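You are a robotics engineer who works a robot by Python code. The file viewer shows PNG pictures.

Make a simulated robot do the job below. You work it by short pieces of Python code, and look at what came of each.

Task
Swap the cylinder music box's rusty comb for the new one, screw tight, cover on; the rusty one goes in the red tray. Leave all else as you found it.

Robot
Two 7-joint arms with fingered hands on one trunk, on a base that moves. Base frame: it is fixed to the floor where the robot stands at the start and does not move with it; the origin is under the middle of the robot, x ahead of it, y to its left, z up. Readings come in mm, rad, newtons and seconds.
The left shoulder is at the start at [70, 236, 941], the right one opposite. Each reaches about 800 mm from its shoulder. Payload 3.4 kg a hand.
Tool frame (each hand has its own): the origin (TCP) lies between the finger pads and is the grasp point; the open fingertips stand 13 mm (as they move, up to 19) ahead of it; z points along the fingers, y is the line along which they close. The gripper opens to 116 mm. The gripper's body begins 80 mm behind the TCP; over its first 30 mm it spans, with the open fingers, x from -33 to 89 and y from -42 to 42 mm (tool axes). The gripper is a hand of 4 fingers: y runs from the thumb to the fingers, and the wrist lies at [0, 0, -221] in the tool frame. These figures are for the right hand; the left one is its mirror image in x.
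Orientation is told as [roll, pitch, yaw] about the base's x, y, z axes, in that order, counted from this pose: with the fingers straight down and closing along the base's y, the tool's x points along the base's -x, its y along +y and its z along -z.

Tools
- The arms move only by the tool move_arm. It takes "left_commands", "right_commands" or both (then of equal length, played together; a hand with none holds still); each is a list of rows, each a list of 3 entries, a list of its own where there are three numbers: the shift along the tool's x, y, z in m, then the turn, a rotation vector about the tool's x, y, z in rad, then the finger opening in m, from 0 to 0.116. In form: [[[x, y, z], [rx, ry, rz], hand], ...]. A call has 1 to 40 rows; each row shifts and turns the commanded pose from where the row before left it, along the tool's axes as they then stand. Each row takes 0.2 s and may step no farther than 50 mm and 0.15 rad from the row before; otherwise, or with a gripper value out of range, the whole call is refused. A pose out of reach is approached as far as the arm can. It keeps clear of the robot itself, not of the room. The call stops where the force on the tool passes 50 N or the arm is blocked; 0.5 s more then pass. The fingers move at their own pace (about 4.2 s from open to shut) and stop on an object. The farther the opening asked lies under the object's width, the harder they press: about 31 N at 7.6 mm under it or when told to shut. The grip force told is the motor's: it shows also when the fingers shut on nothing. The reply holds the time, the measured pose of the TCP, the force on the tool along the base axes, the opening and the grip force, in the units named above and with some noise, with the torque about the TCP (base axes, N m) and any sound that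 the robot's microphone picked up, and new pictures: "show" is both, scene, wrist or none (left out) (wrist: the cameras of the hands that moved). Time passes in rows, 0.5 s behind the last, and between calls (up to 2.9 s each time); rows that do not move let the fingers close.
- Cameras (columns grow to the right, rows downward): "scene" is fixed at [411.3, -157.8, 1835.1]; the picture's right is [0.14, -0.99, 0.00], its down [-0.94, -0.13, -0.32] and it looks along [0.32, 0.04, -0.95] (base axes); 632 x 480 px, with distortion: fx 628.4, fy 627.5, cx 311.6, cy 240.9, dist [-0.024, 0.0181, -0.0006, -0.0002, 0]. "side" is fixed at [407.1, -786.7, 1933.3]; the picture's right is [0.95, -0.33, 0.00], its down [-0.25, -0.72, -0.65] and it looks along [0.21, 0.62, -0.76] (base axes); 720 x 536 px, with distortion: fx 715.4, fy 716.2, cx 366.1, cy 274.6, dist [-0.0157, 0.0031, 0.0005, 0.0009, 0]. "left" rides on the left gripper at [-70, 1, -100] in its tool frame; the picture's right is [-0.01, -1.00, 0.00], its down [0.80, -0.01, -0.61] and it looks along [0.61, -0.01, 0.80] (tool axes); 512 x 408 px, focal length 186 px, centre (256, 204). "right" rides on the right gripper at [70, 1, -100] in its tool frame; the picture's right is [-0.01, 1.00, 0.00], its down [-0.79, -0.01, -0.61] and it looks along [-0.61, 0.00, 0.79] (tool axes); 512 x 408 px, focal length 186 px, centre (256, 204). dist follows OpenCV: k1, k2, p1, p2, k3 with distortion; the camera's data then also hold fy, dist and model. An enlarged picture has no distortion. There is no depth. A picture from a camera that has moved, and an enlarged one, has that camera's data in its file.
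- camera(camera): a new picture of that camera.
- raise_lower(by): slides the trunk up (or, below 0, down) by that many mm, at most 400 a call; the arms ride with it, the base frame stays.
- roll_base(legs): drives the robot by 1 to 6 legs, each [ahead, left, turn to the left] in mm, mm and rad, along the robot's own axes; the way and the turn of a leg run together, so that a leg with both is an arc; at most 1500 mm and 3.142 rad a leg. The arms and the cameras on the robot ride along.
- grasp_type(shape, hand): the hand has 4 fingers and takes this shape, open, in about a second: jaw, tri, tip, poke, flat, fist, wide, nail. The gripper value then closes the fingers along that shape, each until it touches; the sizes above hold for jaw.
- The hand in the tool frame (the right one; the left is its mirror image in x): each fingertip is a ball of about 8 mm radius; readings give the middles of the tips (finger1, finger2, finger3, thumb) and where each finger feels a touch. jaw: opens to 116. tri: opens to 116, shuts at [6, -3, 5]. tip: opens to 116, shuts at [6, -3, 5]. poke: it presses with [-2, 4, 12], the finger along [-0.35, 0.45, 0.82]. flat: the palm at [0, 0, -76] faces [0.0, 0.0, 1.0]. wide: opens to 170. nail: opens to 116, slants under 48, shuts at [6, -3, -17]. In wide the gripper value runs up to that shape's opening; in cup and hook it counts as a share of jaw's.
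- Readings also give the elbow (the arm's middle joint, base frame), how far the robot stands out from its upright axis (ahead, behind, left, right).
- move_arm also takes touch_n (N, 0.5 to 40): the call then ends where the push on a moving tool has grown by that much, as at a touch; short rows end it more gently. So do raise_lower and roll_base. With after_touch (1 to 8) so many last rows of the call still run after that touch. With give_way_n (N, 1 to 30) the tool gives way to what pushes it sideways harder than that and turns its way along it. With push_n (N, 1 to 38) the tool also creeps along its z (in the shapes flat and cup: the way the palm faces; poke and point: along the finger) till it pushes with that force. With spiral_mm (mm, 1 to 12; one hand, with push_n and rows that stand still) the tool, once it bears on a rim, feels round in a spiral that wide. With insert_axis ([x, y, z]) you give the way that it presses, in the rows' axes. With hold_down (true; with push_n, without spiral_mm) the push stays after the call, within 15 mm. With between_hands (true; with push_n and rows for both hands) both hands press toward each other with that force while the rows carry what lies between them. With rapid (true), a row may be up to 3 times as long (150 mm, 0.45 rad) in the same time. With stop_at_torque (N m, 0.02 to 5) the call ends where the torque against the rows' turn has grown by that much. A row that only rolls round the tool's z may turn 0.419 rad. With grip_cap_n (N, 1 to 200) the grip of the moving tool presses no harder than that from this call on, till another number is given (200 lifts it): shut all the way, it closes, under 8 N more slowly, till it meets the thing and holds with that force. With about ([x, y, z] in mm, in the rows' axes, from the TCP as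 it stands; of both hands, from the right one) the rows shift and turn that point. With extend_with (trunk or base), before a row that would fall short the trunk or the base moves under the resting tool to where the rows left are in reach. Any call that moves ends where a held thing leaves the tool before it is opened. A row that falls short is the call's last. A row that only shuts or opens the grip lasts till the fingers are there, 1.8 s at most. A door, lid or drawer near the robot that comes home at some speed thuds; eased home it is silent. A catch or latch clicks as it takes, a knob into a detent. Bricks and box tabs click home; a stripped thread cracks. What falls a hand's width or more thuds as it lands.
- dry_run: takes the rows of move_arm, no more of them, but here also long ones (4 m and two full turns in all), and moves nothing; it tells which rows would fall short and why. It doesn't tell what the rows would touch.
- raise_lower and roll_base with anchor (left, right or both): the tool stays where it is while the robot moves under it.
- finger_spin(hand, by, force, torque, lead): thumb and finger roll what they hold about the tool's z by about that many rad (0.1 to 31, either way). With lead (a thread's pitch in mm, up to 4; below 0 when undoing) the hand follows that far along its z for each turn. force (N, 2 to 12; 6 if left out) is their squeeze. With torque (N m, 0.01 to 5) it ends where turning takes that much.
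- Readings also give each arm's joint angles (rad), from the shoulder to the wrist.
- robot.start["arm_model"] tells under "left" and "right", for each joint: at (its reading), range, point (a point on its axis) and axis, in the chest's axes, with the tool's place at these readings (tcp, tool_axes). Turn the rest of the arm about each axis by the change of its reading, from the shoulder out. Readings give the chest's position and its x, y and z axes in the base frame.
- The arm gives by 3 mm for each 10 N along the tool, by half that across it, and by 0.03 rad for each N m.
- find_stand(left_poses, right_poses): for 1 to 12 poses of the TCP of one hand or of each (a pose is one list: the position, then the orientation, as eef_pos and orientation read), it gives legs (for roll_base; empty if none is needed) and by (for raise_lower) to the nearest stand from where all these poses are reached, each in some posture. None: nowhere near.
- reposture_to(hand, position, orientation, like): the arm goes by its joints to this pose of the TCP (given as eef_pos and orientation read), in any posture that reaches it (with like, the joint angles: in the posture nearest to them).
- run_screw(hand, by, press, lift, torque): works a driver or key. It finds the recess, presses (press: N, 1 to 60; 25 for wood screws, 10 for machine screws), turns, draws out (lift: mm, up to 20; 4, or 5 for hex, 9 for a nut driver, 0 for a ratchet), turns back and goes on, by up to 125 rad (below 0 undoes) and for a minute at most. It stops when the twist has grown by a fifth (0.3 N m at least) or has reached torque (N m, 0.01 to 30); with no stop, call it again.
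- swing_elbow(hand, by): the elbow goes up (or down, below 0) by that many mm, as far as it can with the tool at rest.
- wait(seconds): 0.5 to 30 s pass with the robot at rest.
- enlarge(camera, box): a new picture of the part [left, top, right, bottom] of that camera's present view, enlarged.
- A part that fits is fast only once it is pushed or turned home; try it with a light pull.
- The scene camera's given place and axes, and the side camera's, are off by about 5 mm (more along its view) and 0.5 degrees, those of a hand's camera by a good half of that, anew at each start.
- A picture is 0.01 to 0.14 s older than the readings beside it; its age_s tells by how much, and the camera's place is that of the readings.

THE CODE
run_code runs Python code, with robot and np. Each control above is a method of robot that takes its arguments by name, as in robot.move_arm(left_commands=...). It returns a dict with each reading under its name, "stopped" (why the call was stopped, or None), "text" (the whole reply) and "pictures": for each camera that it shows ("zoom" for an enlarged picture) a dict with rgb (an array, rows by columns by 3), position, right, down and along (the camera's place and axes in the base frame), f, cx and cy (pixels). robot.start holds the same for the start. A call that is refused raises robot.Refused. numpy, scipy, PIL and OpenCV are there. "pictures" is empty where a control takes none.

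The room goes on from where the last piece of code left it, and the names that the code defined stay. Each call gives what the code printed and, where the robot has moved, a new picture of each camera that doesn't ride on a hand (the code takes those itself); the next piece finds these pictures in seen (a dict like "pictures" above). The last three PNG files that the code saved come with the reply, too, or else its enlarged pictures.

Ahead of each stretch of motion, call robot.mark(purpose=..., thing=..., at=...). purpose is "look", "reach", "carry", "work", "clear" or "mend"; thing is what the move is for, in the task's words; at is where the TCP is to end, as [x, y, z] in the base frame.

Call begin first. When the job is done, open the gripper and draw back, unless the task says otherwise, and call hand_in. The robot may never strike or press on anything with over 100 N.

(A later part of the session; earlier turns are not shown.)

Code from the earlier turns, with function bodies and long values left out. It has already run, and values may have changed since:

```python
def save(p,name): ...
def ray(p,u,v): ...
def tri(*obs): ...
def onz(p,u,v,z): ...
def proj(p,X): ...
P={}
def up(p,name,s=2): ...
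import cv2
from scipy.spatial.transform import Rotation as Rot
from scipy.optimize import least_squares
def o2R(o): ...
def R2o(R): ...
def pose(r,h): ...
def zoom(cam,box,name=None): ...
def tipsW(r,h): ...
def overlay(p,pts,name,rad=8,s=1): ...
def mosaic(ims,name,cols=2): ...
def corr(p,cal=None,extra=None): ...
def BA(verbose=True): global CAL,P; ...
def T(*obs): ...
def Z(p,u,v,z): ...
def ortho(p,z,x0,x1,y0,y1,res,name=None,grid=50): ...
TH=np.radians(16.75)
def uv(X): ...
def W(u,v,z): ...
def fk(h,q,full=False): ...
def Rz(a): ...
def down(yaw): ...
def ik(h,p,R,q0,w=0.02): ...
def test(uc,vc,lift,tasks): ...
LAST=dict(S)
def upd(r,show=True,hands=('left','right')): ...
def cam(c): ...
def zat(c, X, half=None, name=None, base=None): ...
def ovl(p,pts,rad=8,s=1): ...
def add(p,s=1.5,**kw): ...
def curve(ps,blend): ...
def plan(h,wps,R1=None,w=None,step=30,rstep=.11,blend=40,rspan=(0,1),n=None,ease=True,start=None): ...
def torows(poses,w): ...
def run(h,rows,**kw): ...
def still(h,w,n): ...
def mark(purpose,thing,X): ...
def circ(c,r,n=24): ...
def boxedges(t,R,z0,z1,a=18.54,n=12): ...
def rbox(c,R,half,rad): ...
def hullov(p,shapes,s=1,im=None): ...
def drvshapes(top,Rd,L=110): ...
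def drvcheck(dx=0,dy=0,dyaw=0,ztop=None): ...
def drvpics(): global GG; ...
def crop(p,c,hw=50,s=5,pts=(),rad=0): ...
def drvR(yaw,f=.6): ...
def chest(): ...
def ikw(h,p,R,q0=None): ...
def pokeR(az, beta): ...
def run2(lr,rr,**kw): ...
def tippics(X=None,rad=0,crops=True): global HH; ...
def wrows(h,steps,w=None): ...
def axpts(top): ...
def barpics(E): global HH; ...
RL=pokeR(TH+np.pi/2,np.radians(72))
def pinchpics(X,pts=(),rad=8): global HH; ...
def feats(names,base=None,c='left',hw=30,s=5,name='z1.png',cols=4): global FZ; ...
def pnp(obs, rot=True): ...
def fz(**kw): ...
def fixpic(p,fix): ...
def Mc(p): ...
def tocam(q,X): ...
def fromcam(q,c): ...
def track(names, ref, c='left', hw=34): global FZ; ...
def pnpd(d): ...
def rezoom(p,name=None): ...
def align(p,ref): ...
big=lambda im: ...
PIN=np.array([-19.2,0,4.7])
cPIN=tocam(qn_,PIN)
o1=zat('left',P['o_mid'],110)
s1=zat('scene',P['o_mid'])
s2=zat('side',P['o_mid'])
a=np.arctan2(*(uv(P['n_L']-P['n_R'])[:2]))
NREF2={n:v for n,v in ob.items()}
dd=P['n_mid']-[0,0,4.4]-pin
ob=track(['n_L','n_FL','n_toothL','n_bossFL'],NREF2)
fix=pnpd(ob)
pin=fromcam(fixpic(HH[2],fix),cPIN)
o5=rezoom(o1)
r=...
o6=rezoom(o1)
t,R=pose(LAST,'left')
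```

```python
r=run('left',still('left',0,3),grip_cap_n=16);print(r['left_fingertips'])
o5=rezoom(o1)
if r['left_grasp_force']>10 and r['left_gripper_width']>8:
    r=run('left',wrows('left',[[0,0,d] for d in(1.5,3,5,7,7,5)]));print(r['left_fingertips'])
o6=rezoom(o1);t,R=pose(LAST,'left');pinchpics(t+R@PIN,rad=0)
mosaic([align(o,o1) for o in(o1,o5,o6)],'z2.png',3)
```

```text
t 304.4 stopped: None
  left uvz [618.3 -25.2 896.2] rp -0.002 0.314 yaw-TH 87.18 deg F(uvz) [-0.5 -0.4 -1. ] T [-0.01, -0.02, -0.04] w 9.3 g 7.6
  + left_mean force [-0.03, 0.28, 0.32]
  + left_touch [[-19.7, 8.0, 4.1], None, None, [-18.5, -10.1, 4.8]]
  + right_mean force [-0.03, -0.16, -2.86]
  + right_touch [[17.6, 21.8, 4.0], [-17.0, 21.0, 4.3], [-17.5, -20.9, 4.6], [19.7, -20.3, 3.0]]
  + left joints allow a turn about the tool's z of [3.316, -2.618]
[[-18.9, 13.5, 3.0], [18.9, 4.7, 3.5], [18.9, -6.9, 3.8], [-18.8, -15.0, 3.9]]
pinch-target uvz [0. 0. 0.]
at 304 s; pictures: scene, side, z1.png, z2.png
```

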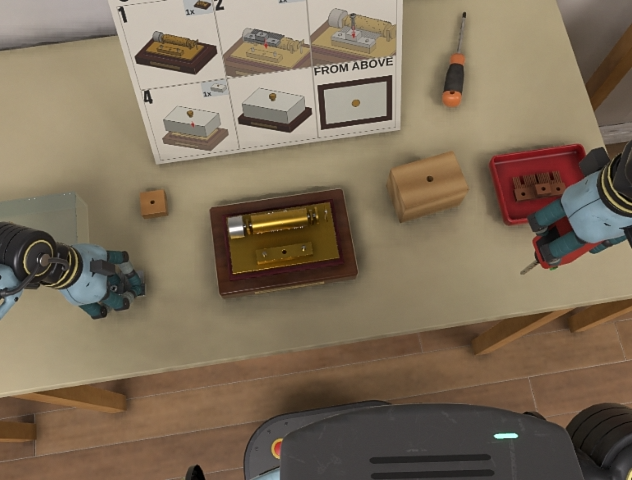

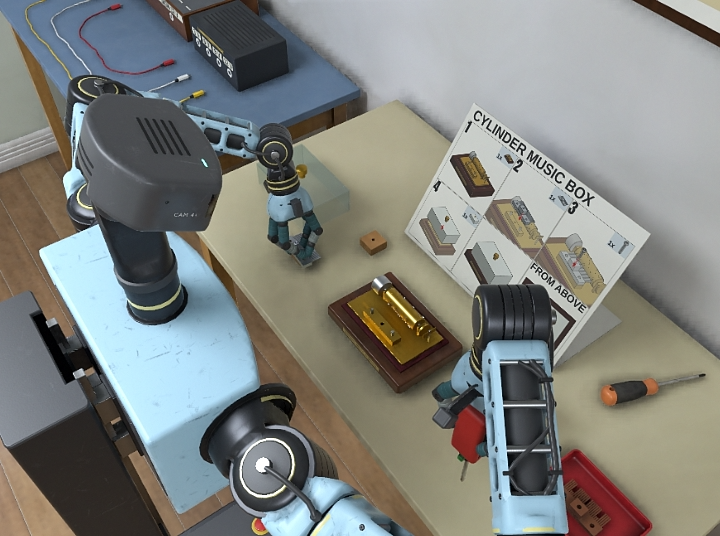

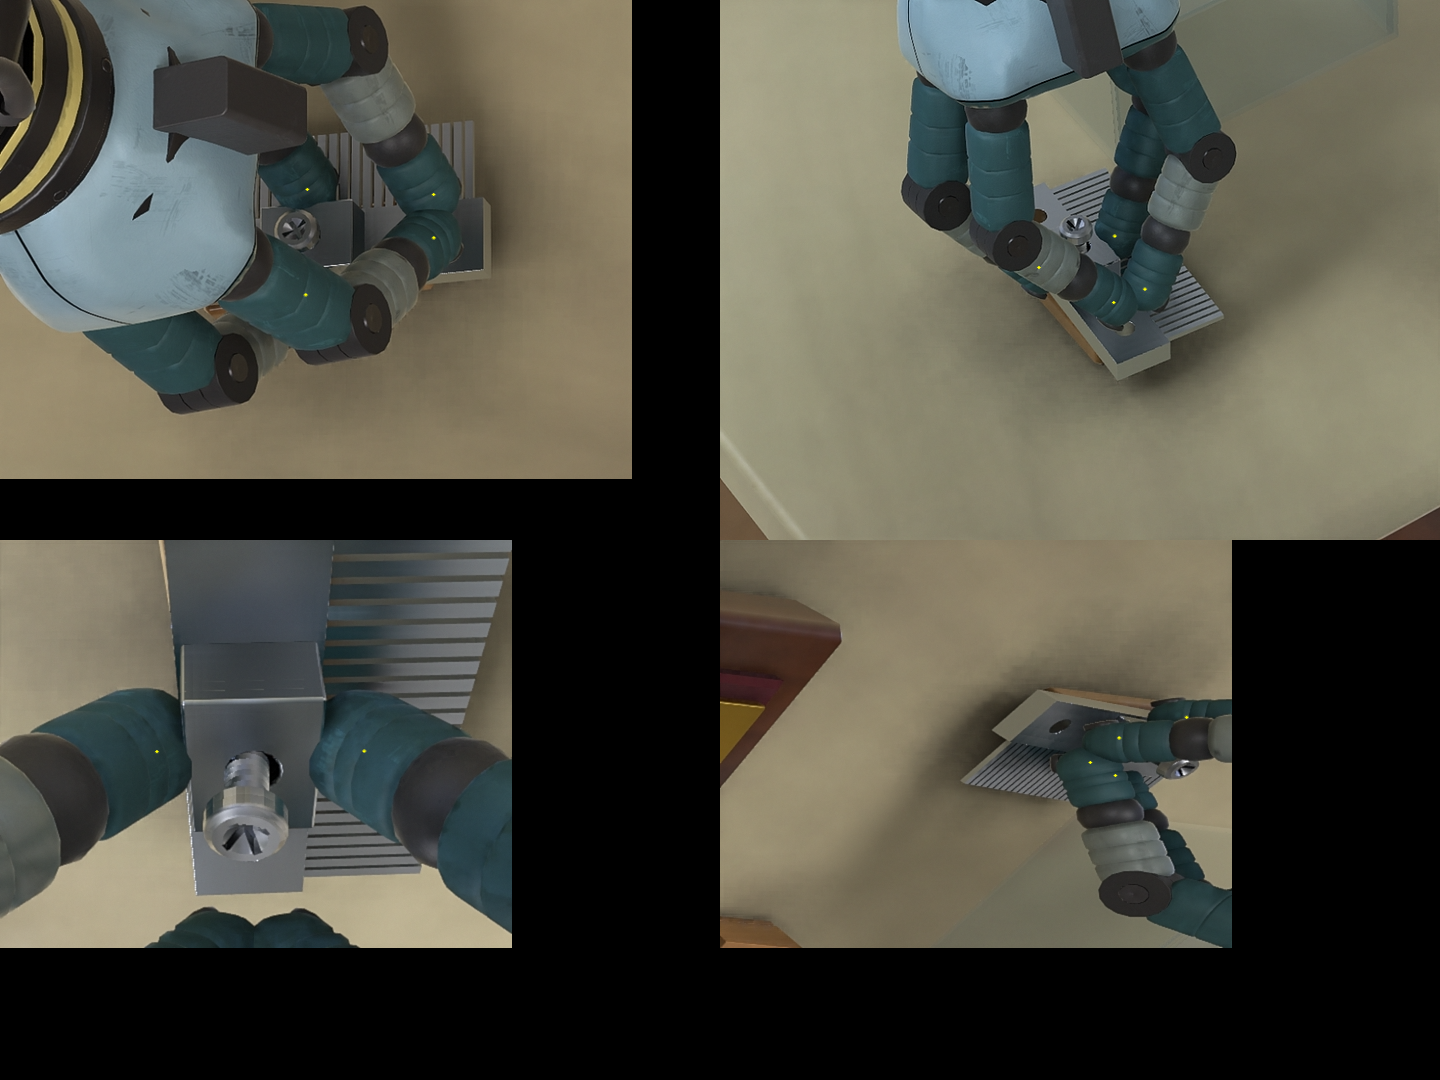

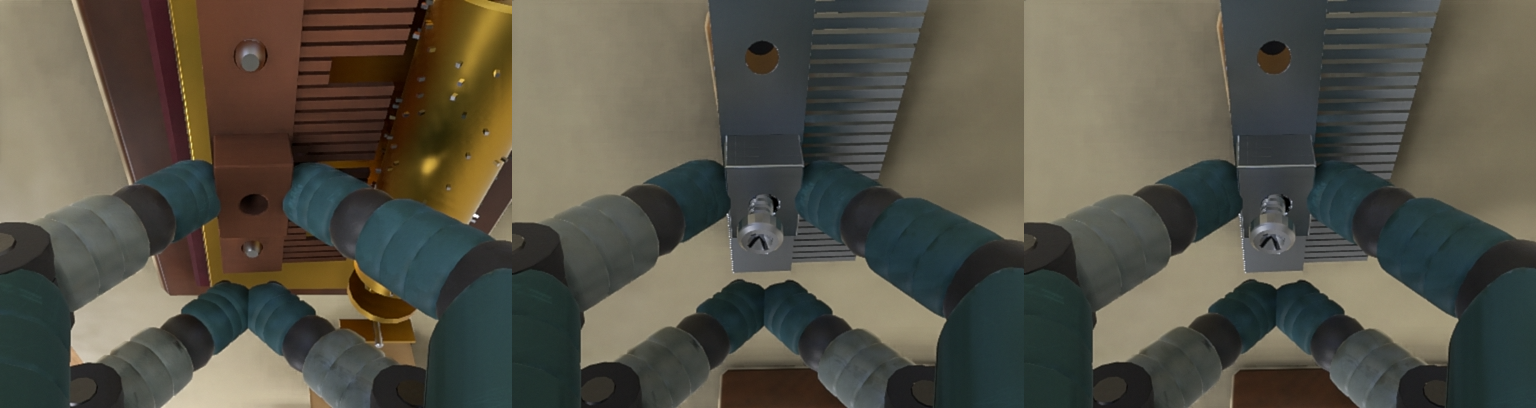

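```python
r=run('left',still('left',0,2),grip_cap_n=23);print(r['left_fingertips'])
o5=rezoom(o1)
if r['left_grasp_force']>7 and r['left_gripper_width']>6:
    r=run('left',wrows('left',[[0,0,d] for d in(1.5,3,4,5,4)]));print(r['left_fingertips'])
o6=rezoom(o1);t,R=pose(LAST,'left');pinchpics(t+R@PIN,rad=0)
mosaic([align(o,o1) for o in(o1,o5,o6)],'z2.png',3)
```

```text
t 304.9 stopped: None
  left uvz [618.2 -25.1 895.9] rp -0.002 0.314 yaw-TH 87.18 deg F(uvz) [-0.1 -0.1 -0.8] T [0.03, 0.03, 0.01] w 9.8 g 10.3
  + left_mean force [0.37, 0.12, -0.12]
  + left_touch [[-19.7, 8.8, 4.3], None, None, [-19.5, -9.4, 4.8]]
  + right_mean force [0.18, 0.03, -3.07]
  + right_touch [[16.3, 22.3, 3.9], [-17.6, 21.4, 4.8], [-16.2, -21.0, 4.2], [19.1, -19.7, 3.9]]
  + left joints allow a turn about the tool's z of [3.316, -2.618]
[[-18.9, 13.5, 3.0], [18.9, 4.4, 5.1], [18.9, -6.9, 3.8], [-18.8, -15.0, 3.9]]
t 306.5 stopped: None
  left uvz [617.  -25.2 914. ] rp -0.002 0.314 yaw-TH 87.18 deg F(uvz) [-0.5  0.7 -0.9] T [-0.02, 0.0, -0.02] w 9.8 g 21.7
  + left_touch [[-19.5, 8.6, 5.0], None, None, [-18.7, -10.3, 4.6]]
  + right_touch [[17.8, 22.0, 4.0], [-17.9, 21.4, 3.4], [-16.2, -20.9, 5.2], [19.3, -19.7, 3.4]]
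  + left joints allow a turn about the tool's z of [3.316, -2.618]
[[-18.9, 13.5, 3.0], [18.9, 4.4, 5.1], [18.7, -6.3, 4.0], [-19.2, -14.6, 4.1]]
pinch-target uvz [0. 0. 0.]
at 307 s; pictures: scene, side, z1.png, z2.png
```

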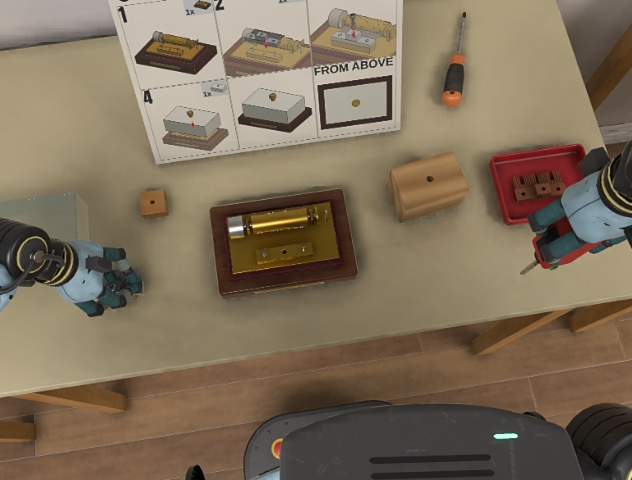

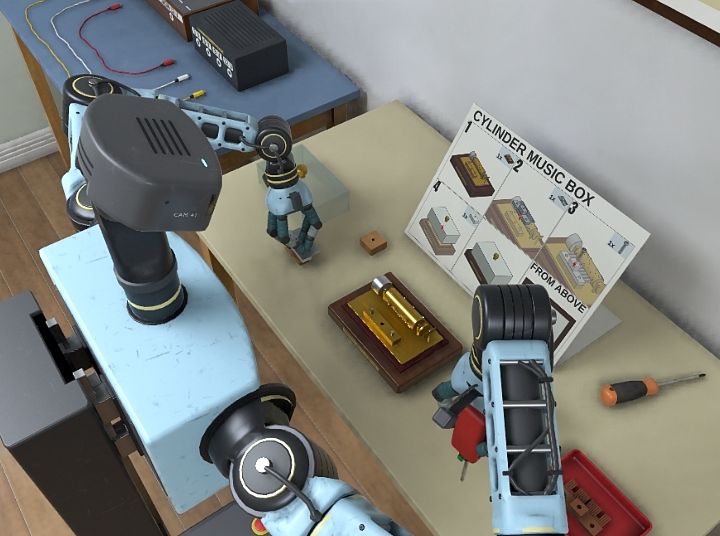

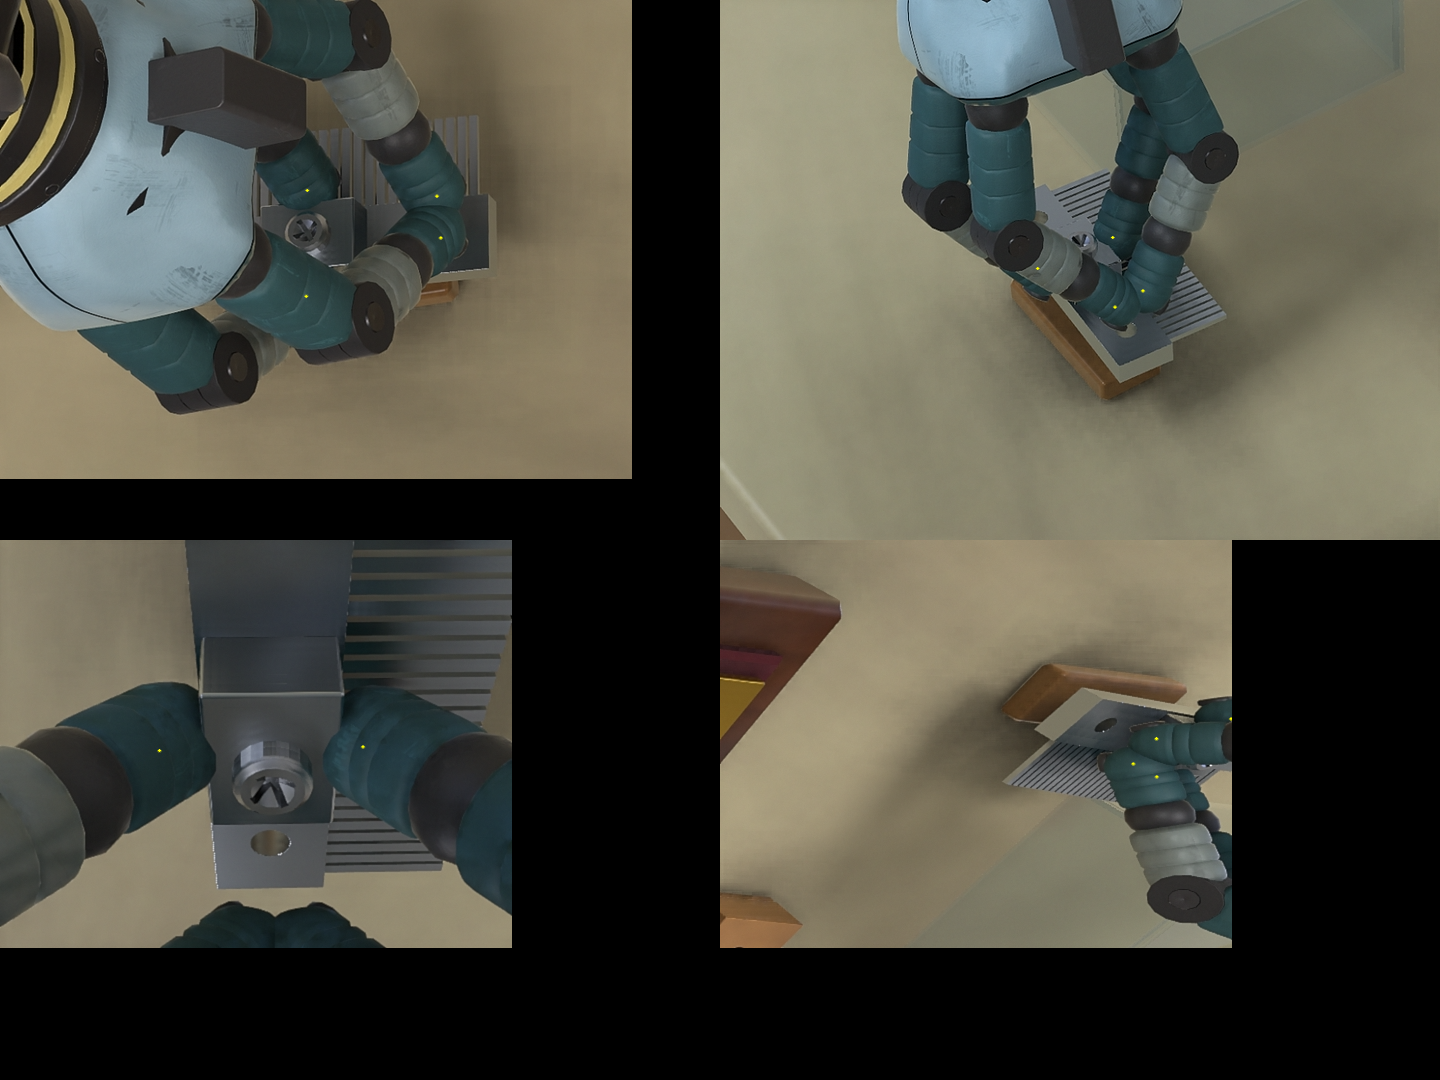

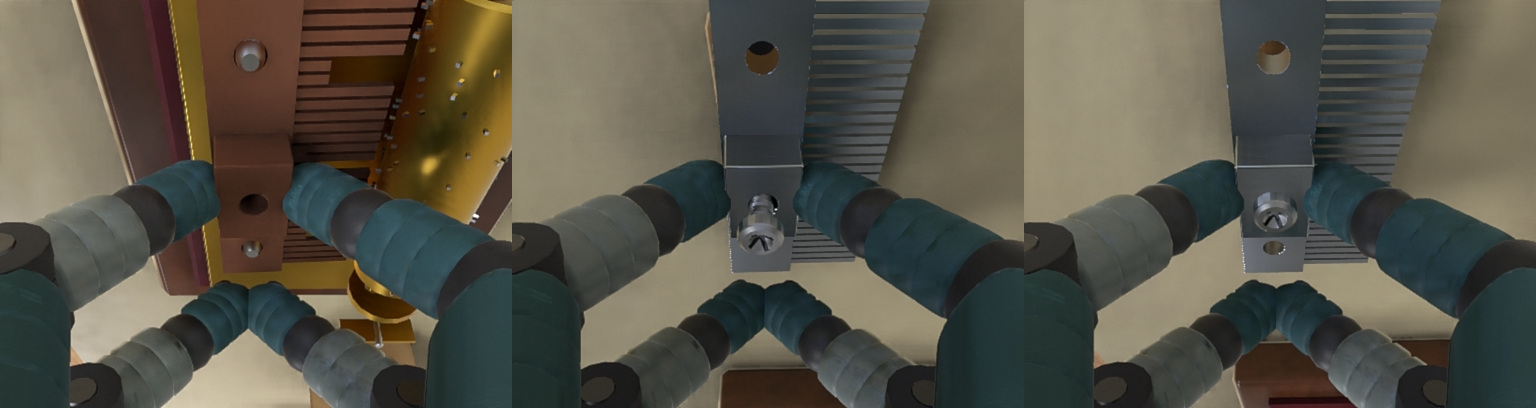

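```python
CM=dict(cL=(0,30,0),cR=(0,-30,0),cFL=(-10,43,0),cBL=(10,43,0),cFR=(-10,-43,0),cBR=(10,-43,0),cbFL=(-8.7,11.7,11.9),cbBL=(8.7,11.7,11.9),ctL=(32,39.9,-1.9),ctR=(32,-39.9,-1.9))
t,R=pose(LAST,'left');wl=cam('left')
Rc=Rz(TH-a);oc=fromcam(corr(wl),cPIN)-[0,0,8.5]
for k,m in CM.items(): P[k]=oc+Rc@m
feats(list(CM),wl,cols=4,name='z1.png',hw=55,s=3)
```

```text
cL [255.3 206.5]
cR [256.  202.1]
cFL [255.1 207. ]
cBL [255.8 205.6]
cFR [255.3 205.5]
cBR [255.2 206.4]
cbFL [258.  201.6]
cbBL [256.9 203.6]
ctL [255.7 206.5]
ctR [256.9 205.7]
at 307 s; pictures: z1.png
```

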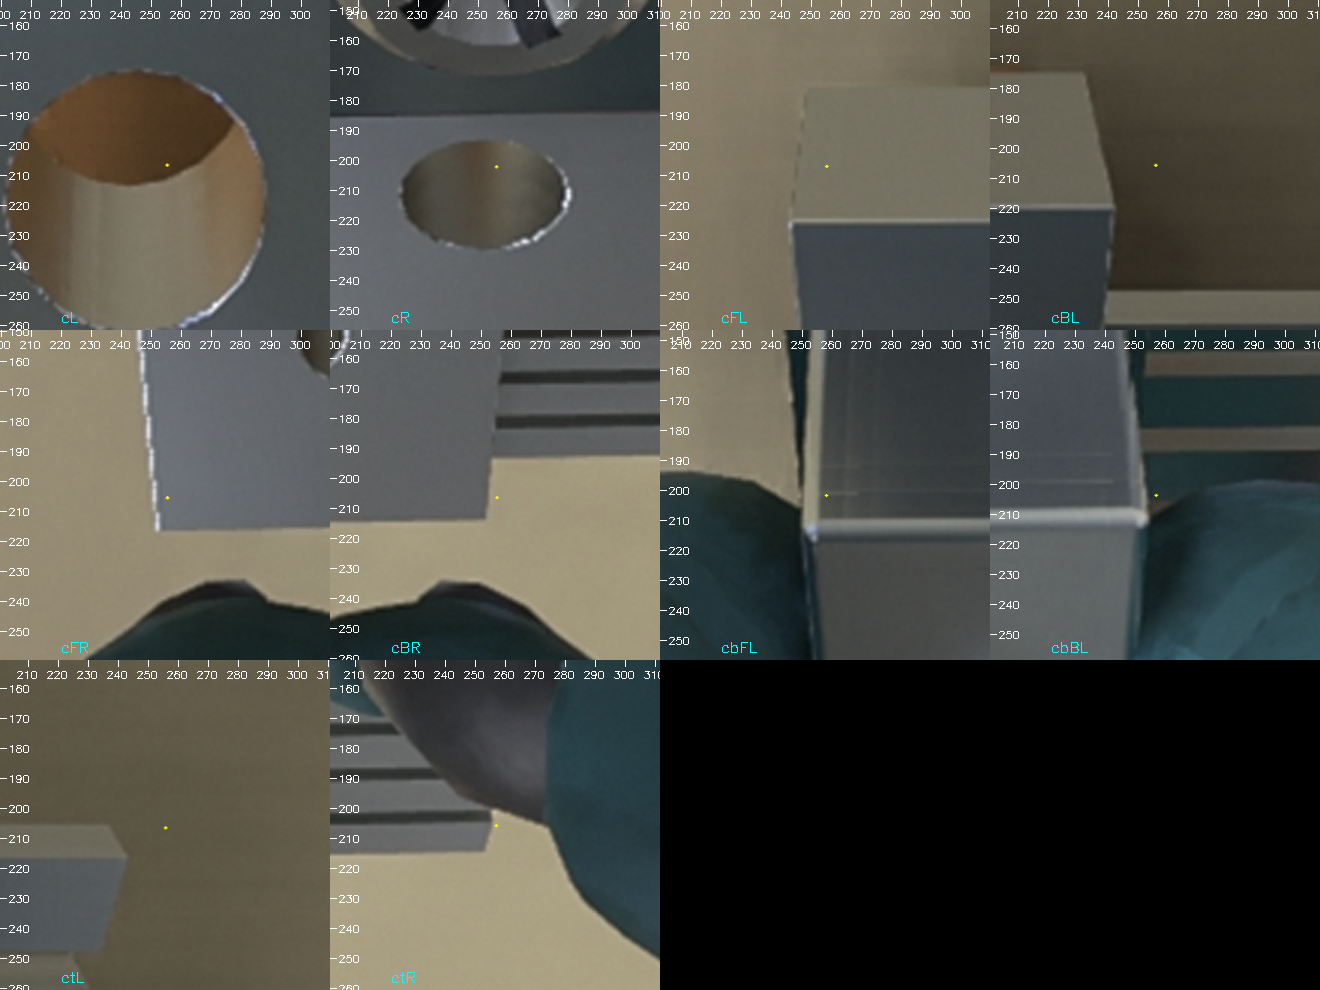

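```python
def fitcomb(obs,o0,R0_):
    def f(x):
        Rr=Rot.from_rotvec(x[3:]).as_matrix()@R0_
        return np.concatenate([proj(q,o0+x[:3]+Rr@m)-[u,v] for m,q,u,v in obs])
    s=least_squares(f,np.zeros(6),x_scale=[1,1,1,.01,.01,.01]);Rr=Rot.from_rotvec(s.x[3:]).as_matrix()@R0_
    print('comb at',uv(o0+s.x[:3]),'rot deg about uvz',np.round(np.degrees(Rot.from_matrix(Rz(-TH)@Rr).as_rotvec()),2).tolist(),'res',s.fun)
    return o0+s.x[:3],Rr
co=dict(cL=(244.5,219.5),cR=(252,211.3),cFL=(243.3,225),cBL=(242,219.3),cFR=(251.8,216.3),cBR=(251.7,213.3),cbFL=(253,213.5),cbBL=(251.5,211),ctL=(243,216.3),ctR=(253,214))
CREF={n:(FZ[n][0],*v) for n,v in co.items()}
oc,Rc=fitcomb([(CM[n],corr(FZ[n][0]),*v) for n,v in co.items()],oc,Rc)
q=corr(wl);cOC=tocam(q,oc);cRC=Mc(q).T@Rc
SEAT=W(634.25,-275.3,921.3);RSEAT=Rz(TH+np.radians(.15))
dR=RSEAT@Rc.T;RT=dR@R;G=SEAT+[0,0,18]+dR@(t-oc)
print(uv(G),R2o(RT).round(3).tolist())
r=run('left',plan('left',[t+[0,0,78],G+[0,0,34],G],RT,step=27,blend=40));print(r['left_fingertips'])
for k,(a_,b_) in dict(pFL=(-10,43),pBL=(10,43),pFR=(-10,-43),pBR=(10,-43)).items(): P[k]=W(634.1+a_,-275.2+b_,913.3)
for k,a_,b_ in(('pFL',(157,330),(243,224)),('pFR',(488,281),(416,413)),('pBR',(476,208),(469,381)),('pBL',(148,258),(296,191)),('thole',(317.5,268),(355,297.5)),('bed_FL',(11,398),(145,174))): print(k,*[ (uv(x) if i==0 else x) for i,x in enumerate(T((s1,*a_),(s2,*b_)))])
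P['bed_FR']=Z(s2,474,541,900.3);print(uv(P['bed_FR']))
t,R=pose(LAST,'left');pinchpics(SEAT+[0,0,8],rad=0,pts=[P['pinL'],P['pinR']])
wl=cam('left');q=corr(wl)
for k,m in CM.items(): P[k]=fromcam(q,cOC+cRC@m)
feats(['pFL','pBL','gov','bed_FR','cFL','cBR','ctL','cR'],wl,cols=4,name='z2.png',hw=55,s=3)
```

```text
comb at [619.6  -8.1 896.4] rot deg about uvz [-0.41, 0.7, -2.63] res [ 1.1 -0.1  0.3  0.3  0.6 -1.3  1.  -0.2  0.6 -0.5  0.4  1.5 -0.9  0.2
 -1.   2.2 -1.8 -0.   0.2 -1.9]
[ 632.3 -292.7  956.7] [-0.015, 0.307, 1.859]
t 310.5 stopped: None
  left uvz [ 633.  -293.7  956.7] rp -0.013 0.307 yaw-TH 89.71 deg F(uvz) [-0.  -0.5 -0.6] T [0.02, -0.01, -0.02] w 9.7 g 22.6
  + left_touch [[-18.9, 9.1, 3.9], None, None, [-18.9, -10.4, 4.1]]
  + right_touch [[17.0, 21.4, 4.1], [-17.8, 21.1, 4.4], [-17.1, -21.2, 4.7], [18.4, -20.0, 3.8]]
  + left joints allow a turn about the tool's z of [4.189, -1.745]
[[-19.1, 12.8, 4.8], [18.9, 4.4, 5.1], [19.0, -5.9, 2.7], [-19.2, -14.6, 4.1]]
pFL [ 624.6 -232.4  910.9] [0.21, 0.21]
pFR [ 624.8 -318.2  911.9] [0.04, 0.04]
pBR [ 644.6 -318.1  911.9] [0.22, 0.22]
pBL [ 643.8 -232.6  913. ] [0.06, 0.06]
thole [ 634.4 -275.4  913.4] [0.04, 0.04]
bed_FL [ 615.8 -192.6  900.2] [0.13, 0.13]
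[ 616.9 -357.3  900.3]
pinch-target uvz [-1.1 -1.5 17.1]
pFL [256.6 202.3]
pBL [256.1 204.8]
gov [255.3 203.2]
bed_FR [254.4 206.7]
cFL [255.9 205.8]
cBR [255.2 202.8]
ctL [256.2 204.3]
cR [255.3 205.7]
at 310 s; pictures: scene, side, z1.png, z2.png
```

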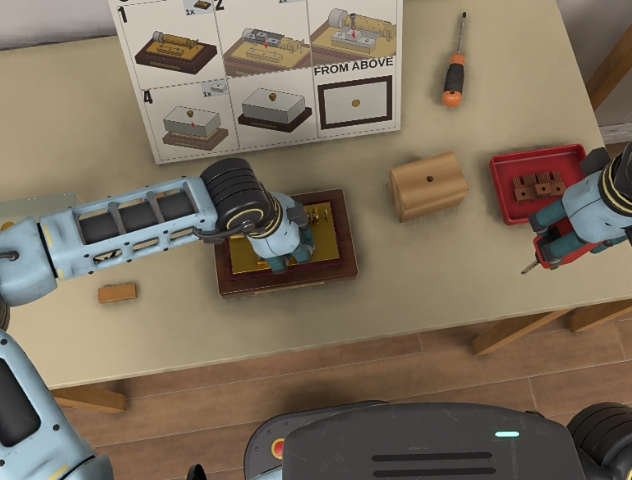

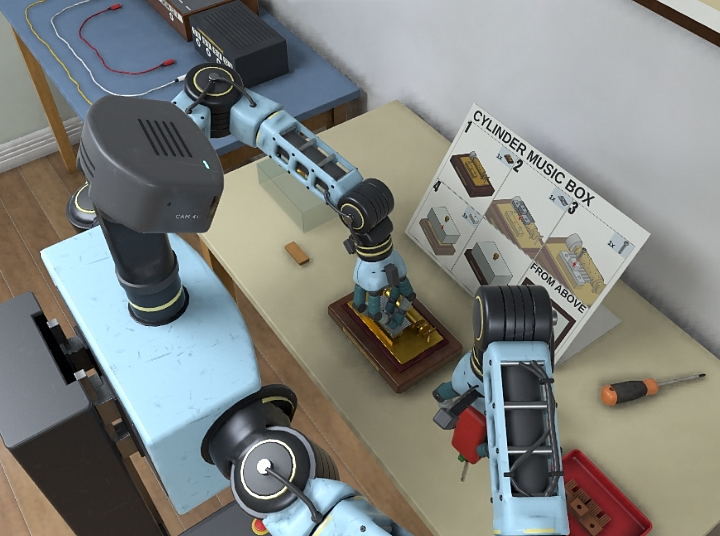

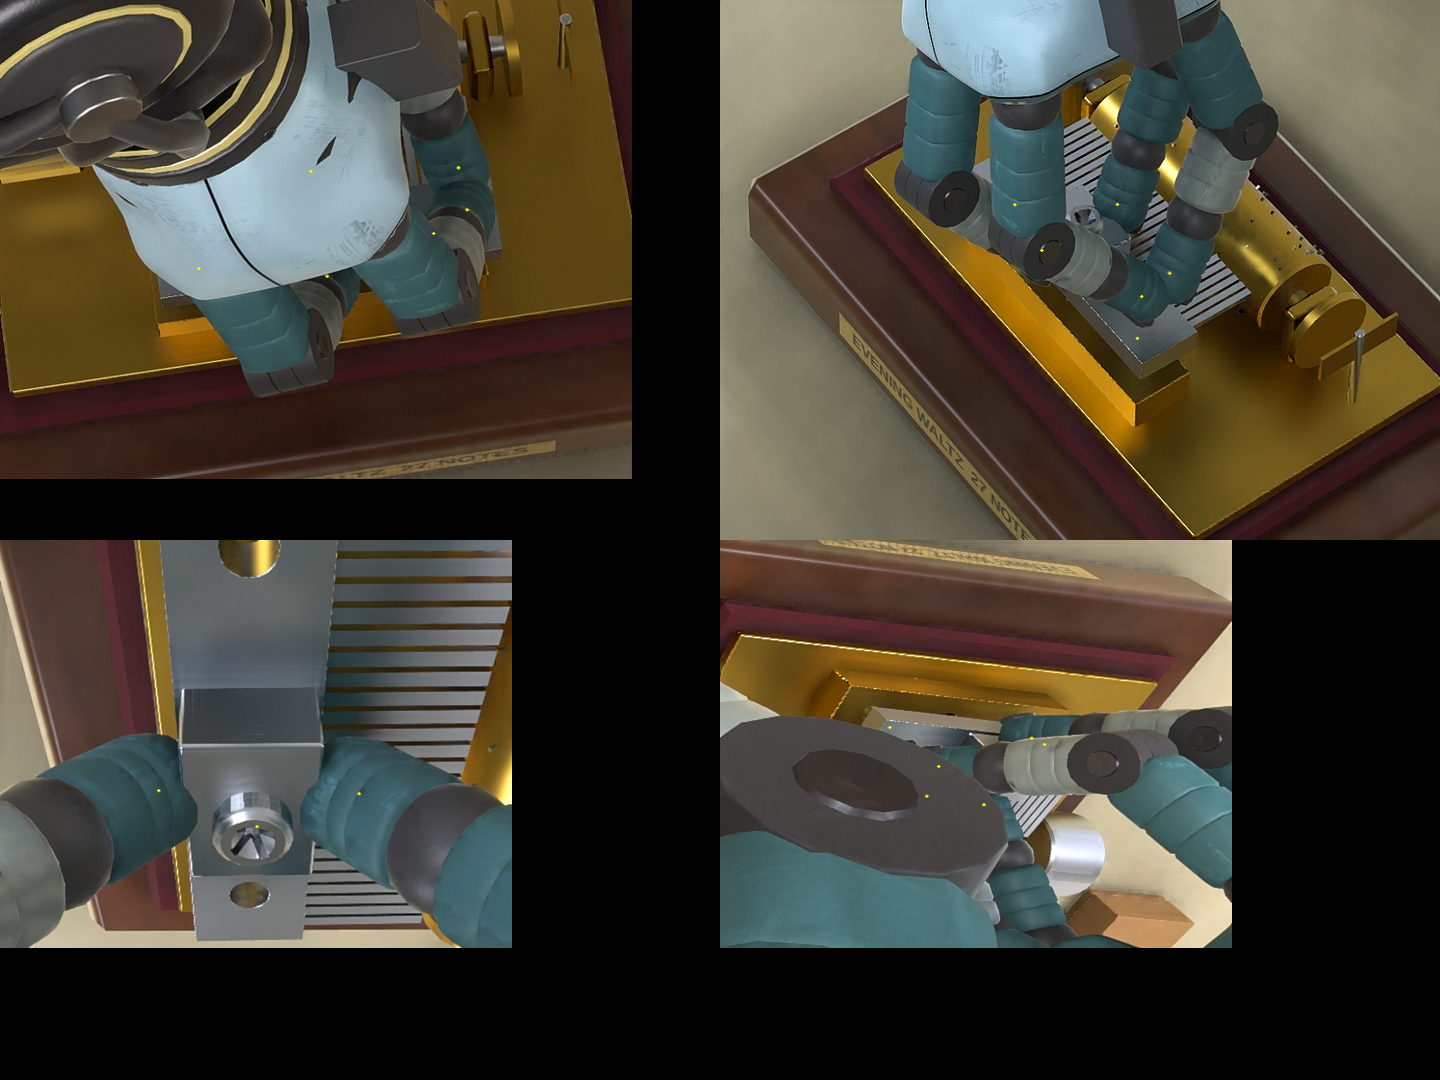

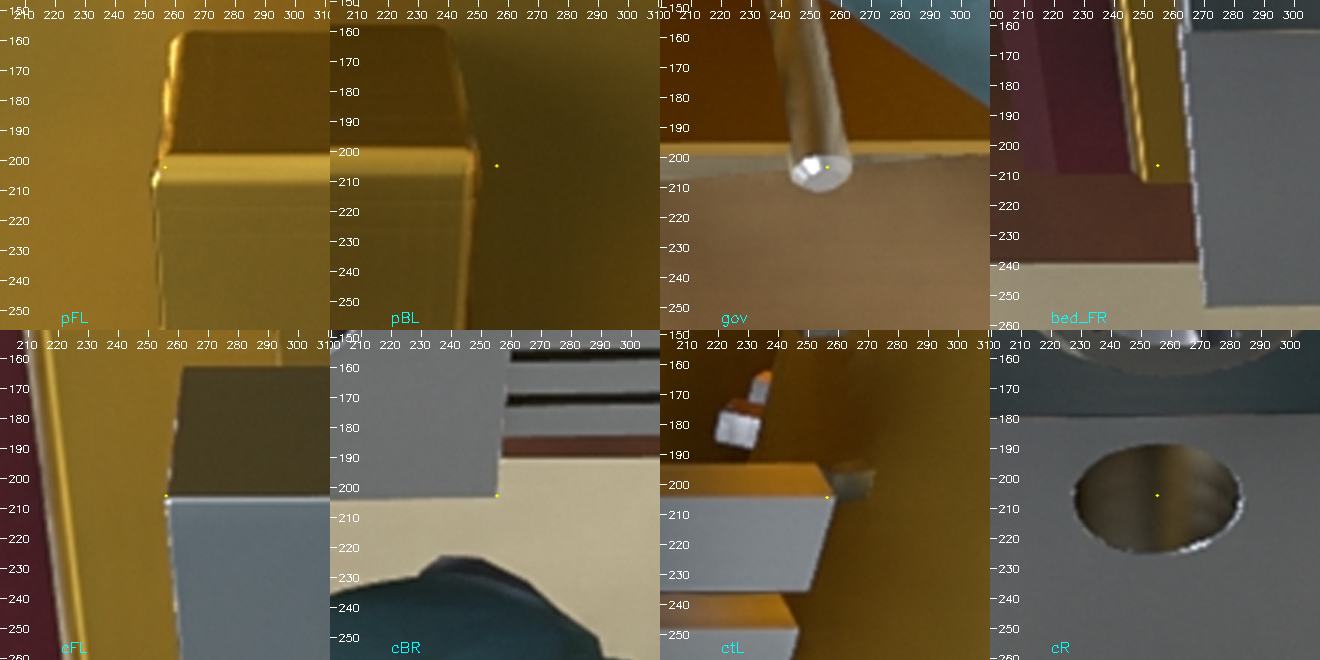

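```python
P['bed_FR']=W(616,-358,900.3);P['pFL']=W(624.4,-232.5,913.1);P['pBL']=W(643.9,-232.5,913.1)
po=dict(pFL=(253.5,202.5),pBL=(248.5,202.5),gov=(253.3,206),bed_FR=(250,212))
PREF={n:(FZ[n][0],*v) for n,v in po.items()}
fix=pnp(fz(**po));q=fixpic(wl,fix);oc=fromcam(q,cOC);Rc=Mc(q)@cRC
print('comb-seat',uv(oc-SEAT),np.degrees(Rot.from_matrix(RSEAT.T@Rc).as_rotvec()).round(2).tolist())
cp=[oc+Rc@m for m in CM.values()]
mosaic([crop(HH[1],(470,335),hw=75,s=4,pts=cp),crop(HH[0],(185,290),hw=50,s=6,pts=cp),crop(HH[0],(490,235),hw=50,s=6,pts=cp)],'z1.png',3)
```

```text
pnp shift uvz [ 0.6 -0.5 -0.8] rot mrad [ 0.3  0.4 -1.3] res [ 0.2 -0.9  0.   1.3  1.6 -0.1 -2.3 -0.7]
comb-seat [-1.  -3.1 16.2] [0.1, 0.09, -0.13]
at 310 s; pictures: z1.png
```

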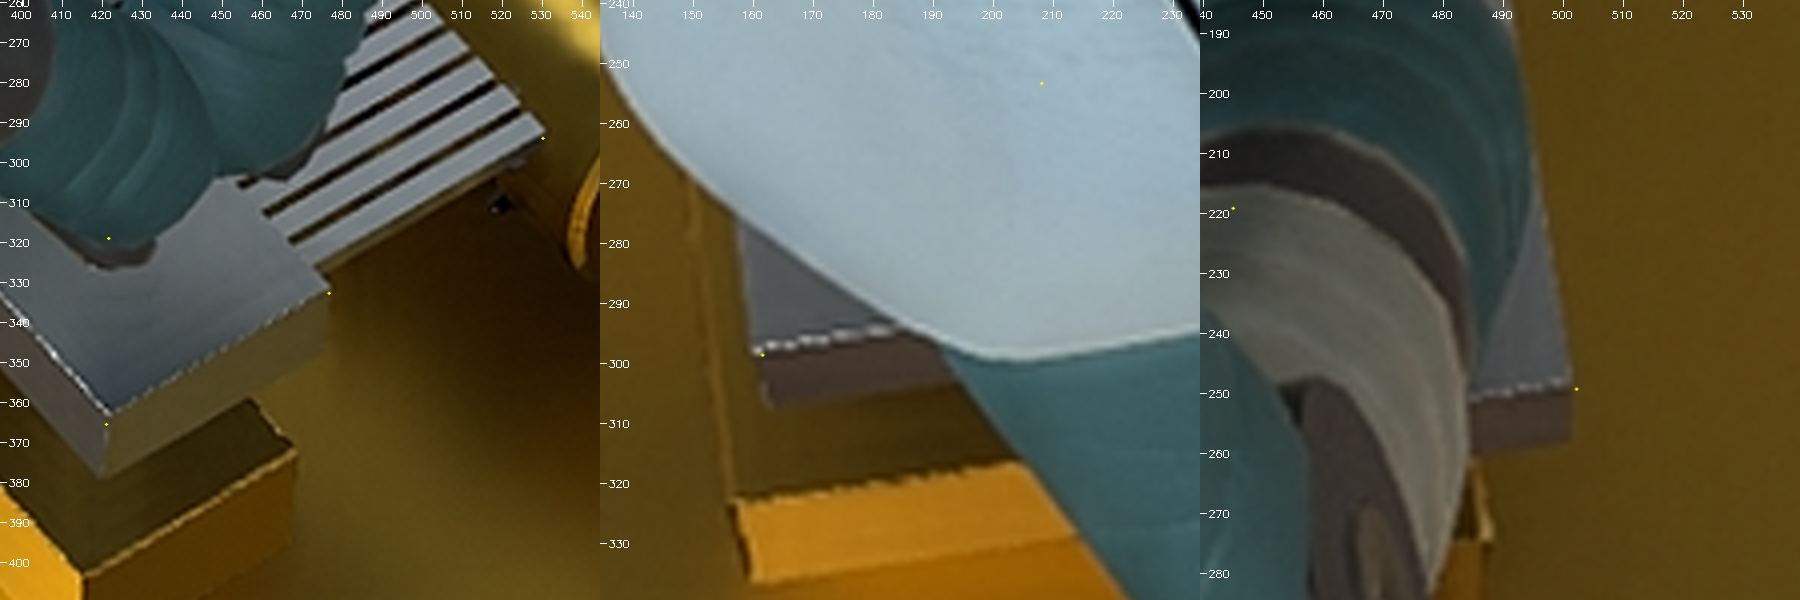

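```python
def combnow():
    global oc,Rc,fix
    ob=track(['pFL','pBL','gov'],PREF,hw=24);fix=pnpd(ob);wl=cam('left')
    q=fixpic(wl,fix);oc=fromcam(q,cOC);Rc=Mc(q)@cRC
    print('comb-seat',uv(oc-SEAT),np.degrees(Rot.from_matrix(RSEAT.T@Rc).as_rotvec()).round(2).tolist())
    cp=[oc+Rc@m for m in CM.values()]
    a1=zat('side',SEAT+[0,0,8]);a0=zat('scene',SEAT+[0,0,8]);a2=zoom('left',[146,10,366,185+25]);q0=corr(a2)
    mosaic([crop(a1,(460,350),hw=75,s=4,pts=cp),crop(a0,(185,290),hw=50,s=6,pts=cp),ovl(a2,[fromcam(q0,cOC+cRC@m) for m in CM.values()],0)],'z1.png',3)
dd=W(.6,2.4,-3.8)
r=run('left',wrows('left',[dd*[.6,.6,.4],dd*[.4,.4,.35],dd*[0,0,.25]]),touch_n=4)
combnow()
```

```text
t 311.5 stopped: None
  left uvz [ 633.8 -291.3  953.2] rp -0.013 0.307 yaw-TH 89.71 deg F(uvz) [-0.6 -0.2 -0.4] T [-0.03, -0.02, -0.02] w 9.7 g 23.0
  + left_touch [[-19.3, 8.6, 3.5], None, None, [-19.9, -9.7, 4.4]]
  + right_touch [[16.6, 22.1, 3.9], [-18.5, 20.5, 3.5], [-17.6, -21.6, 4.3], [18.9, -20.4, 4.3]]
  + left joints allow a turn about the tool's z of [4.189, -1.745]
pnp shift uvz [-0.  -2.1 -0.7] rot mrad [-0.1 -0.1  0.2] res [ 0.2 -1.1 -0.4  1.1  0.5 -0. ]
comb-seat [ 0.1  0.2 12.5] [0.03, 0.06, -0.08]
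at 312 s; pictures: scene, side, z2.png, z1.png
```

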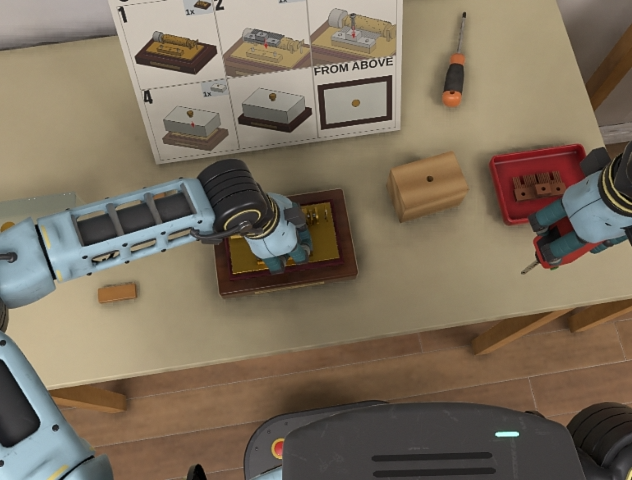

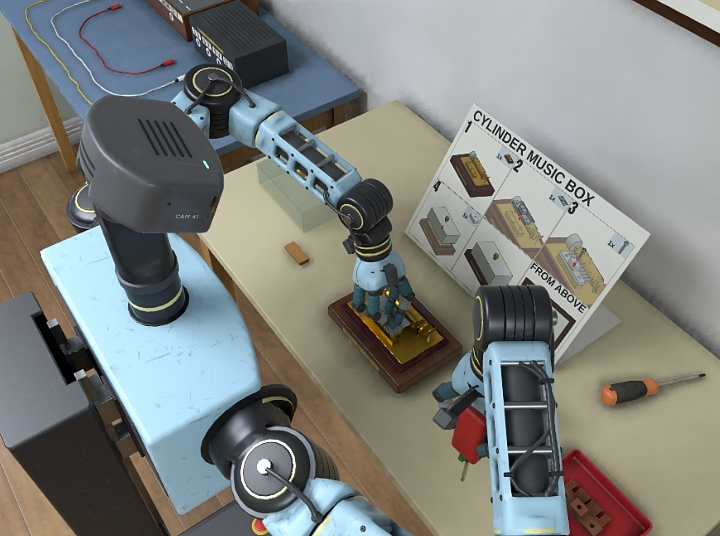

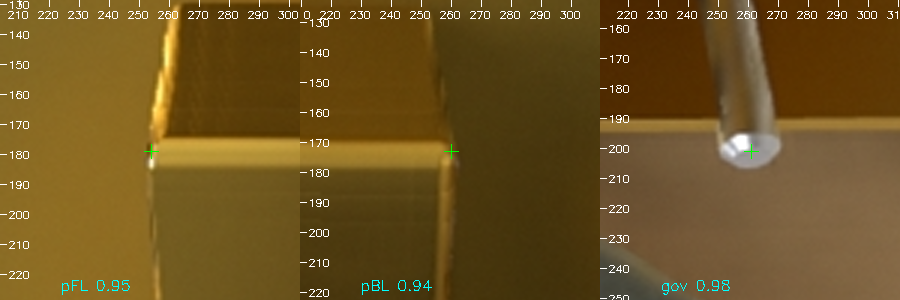

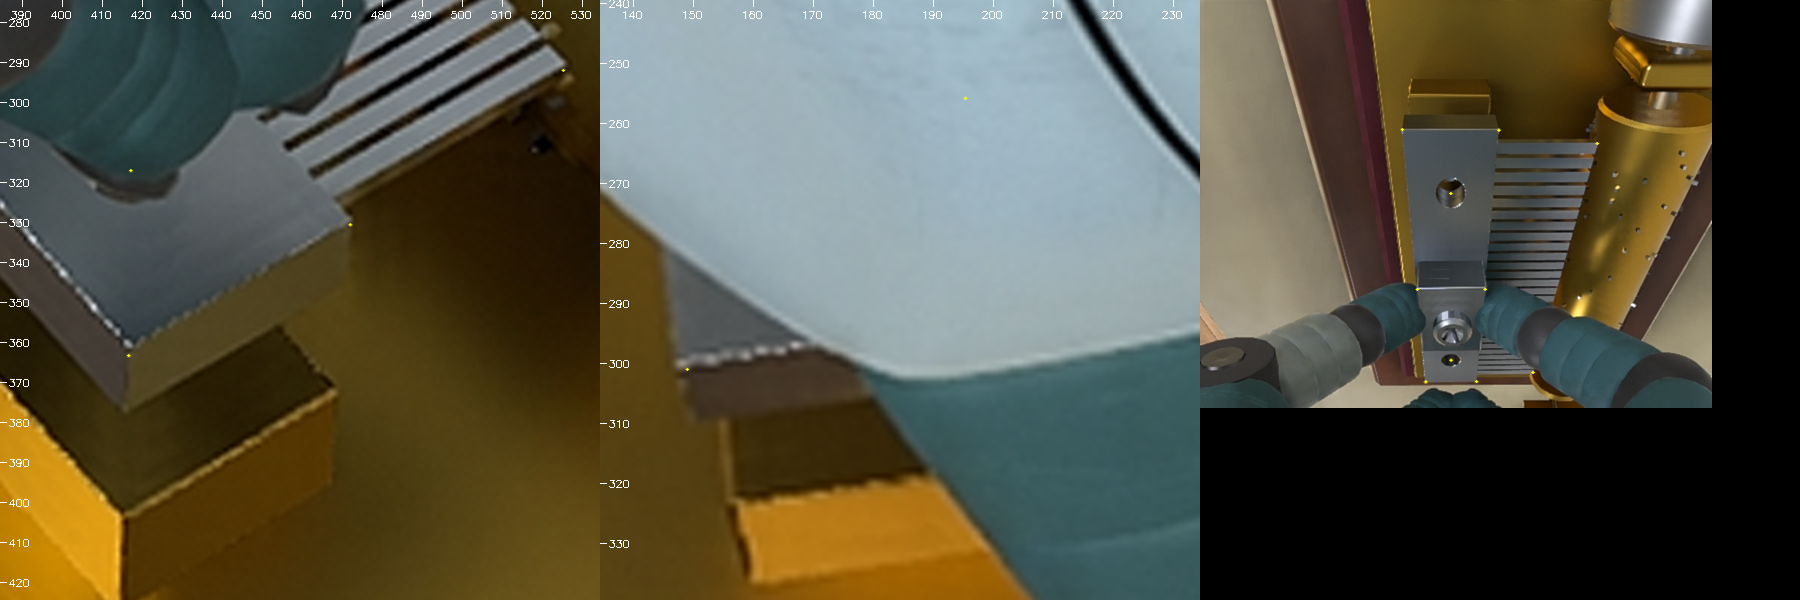

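```python
r=run('left',wrows('left',[W(-.3,-.4,-1.4)]+[[0,0,-1.4]]*10),touch_n=6)
combnow()
```

```text
t 314.6 stopped: stopped in row 11 (left hand): the force on the tool changed by as much as was asked; the commanded pose now lies on the row's line, as far along as the tool got
  left uvz [ 633.5 -291.7  939.2] rp -0.015 0.306 yaw-TH 89.65 deg F(uvz) [ 0.3 -0.5 -0.9] T [0.01, 0.0, -0.01] w 9.8 g 23.2
  + left_touch [[-19.1, 8.5, 3.8], None, None, [-19.1, -10.3, 4.2]]
  + right_touch [[16.5, 22.4, 3.6], [-18.0, 20.4, 3.9], [-17.3, -21.1, 5.2], [19.4, -20.2, 4.4]]
  + left joints allow a turn about the tool's z of [4.189, -1.745]
  + stopped in row 11 (left hand) the force on the tool changed by as much as was asked; the commanded pose now lies on the row's line, as far along as the tool got
pnp shift uvz [-1.2 -2.3 -1.4] rot mrad [ 0.1 -0.2 -0.8] res [-0.1 -0.8  0.2  0.8 -0.2 -0. ]
comb-seat [-0.  -0.3  0. ] [0.16, -0.05, -0.1]
at 315 s; pictures: scene, side, z2.png, z1.png
```

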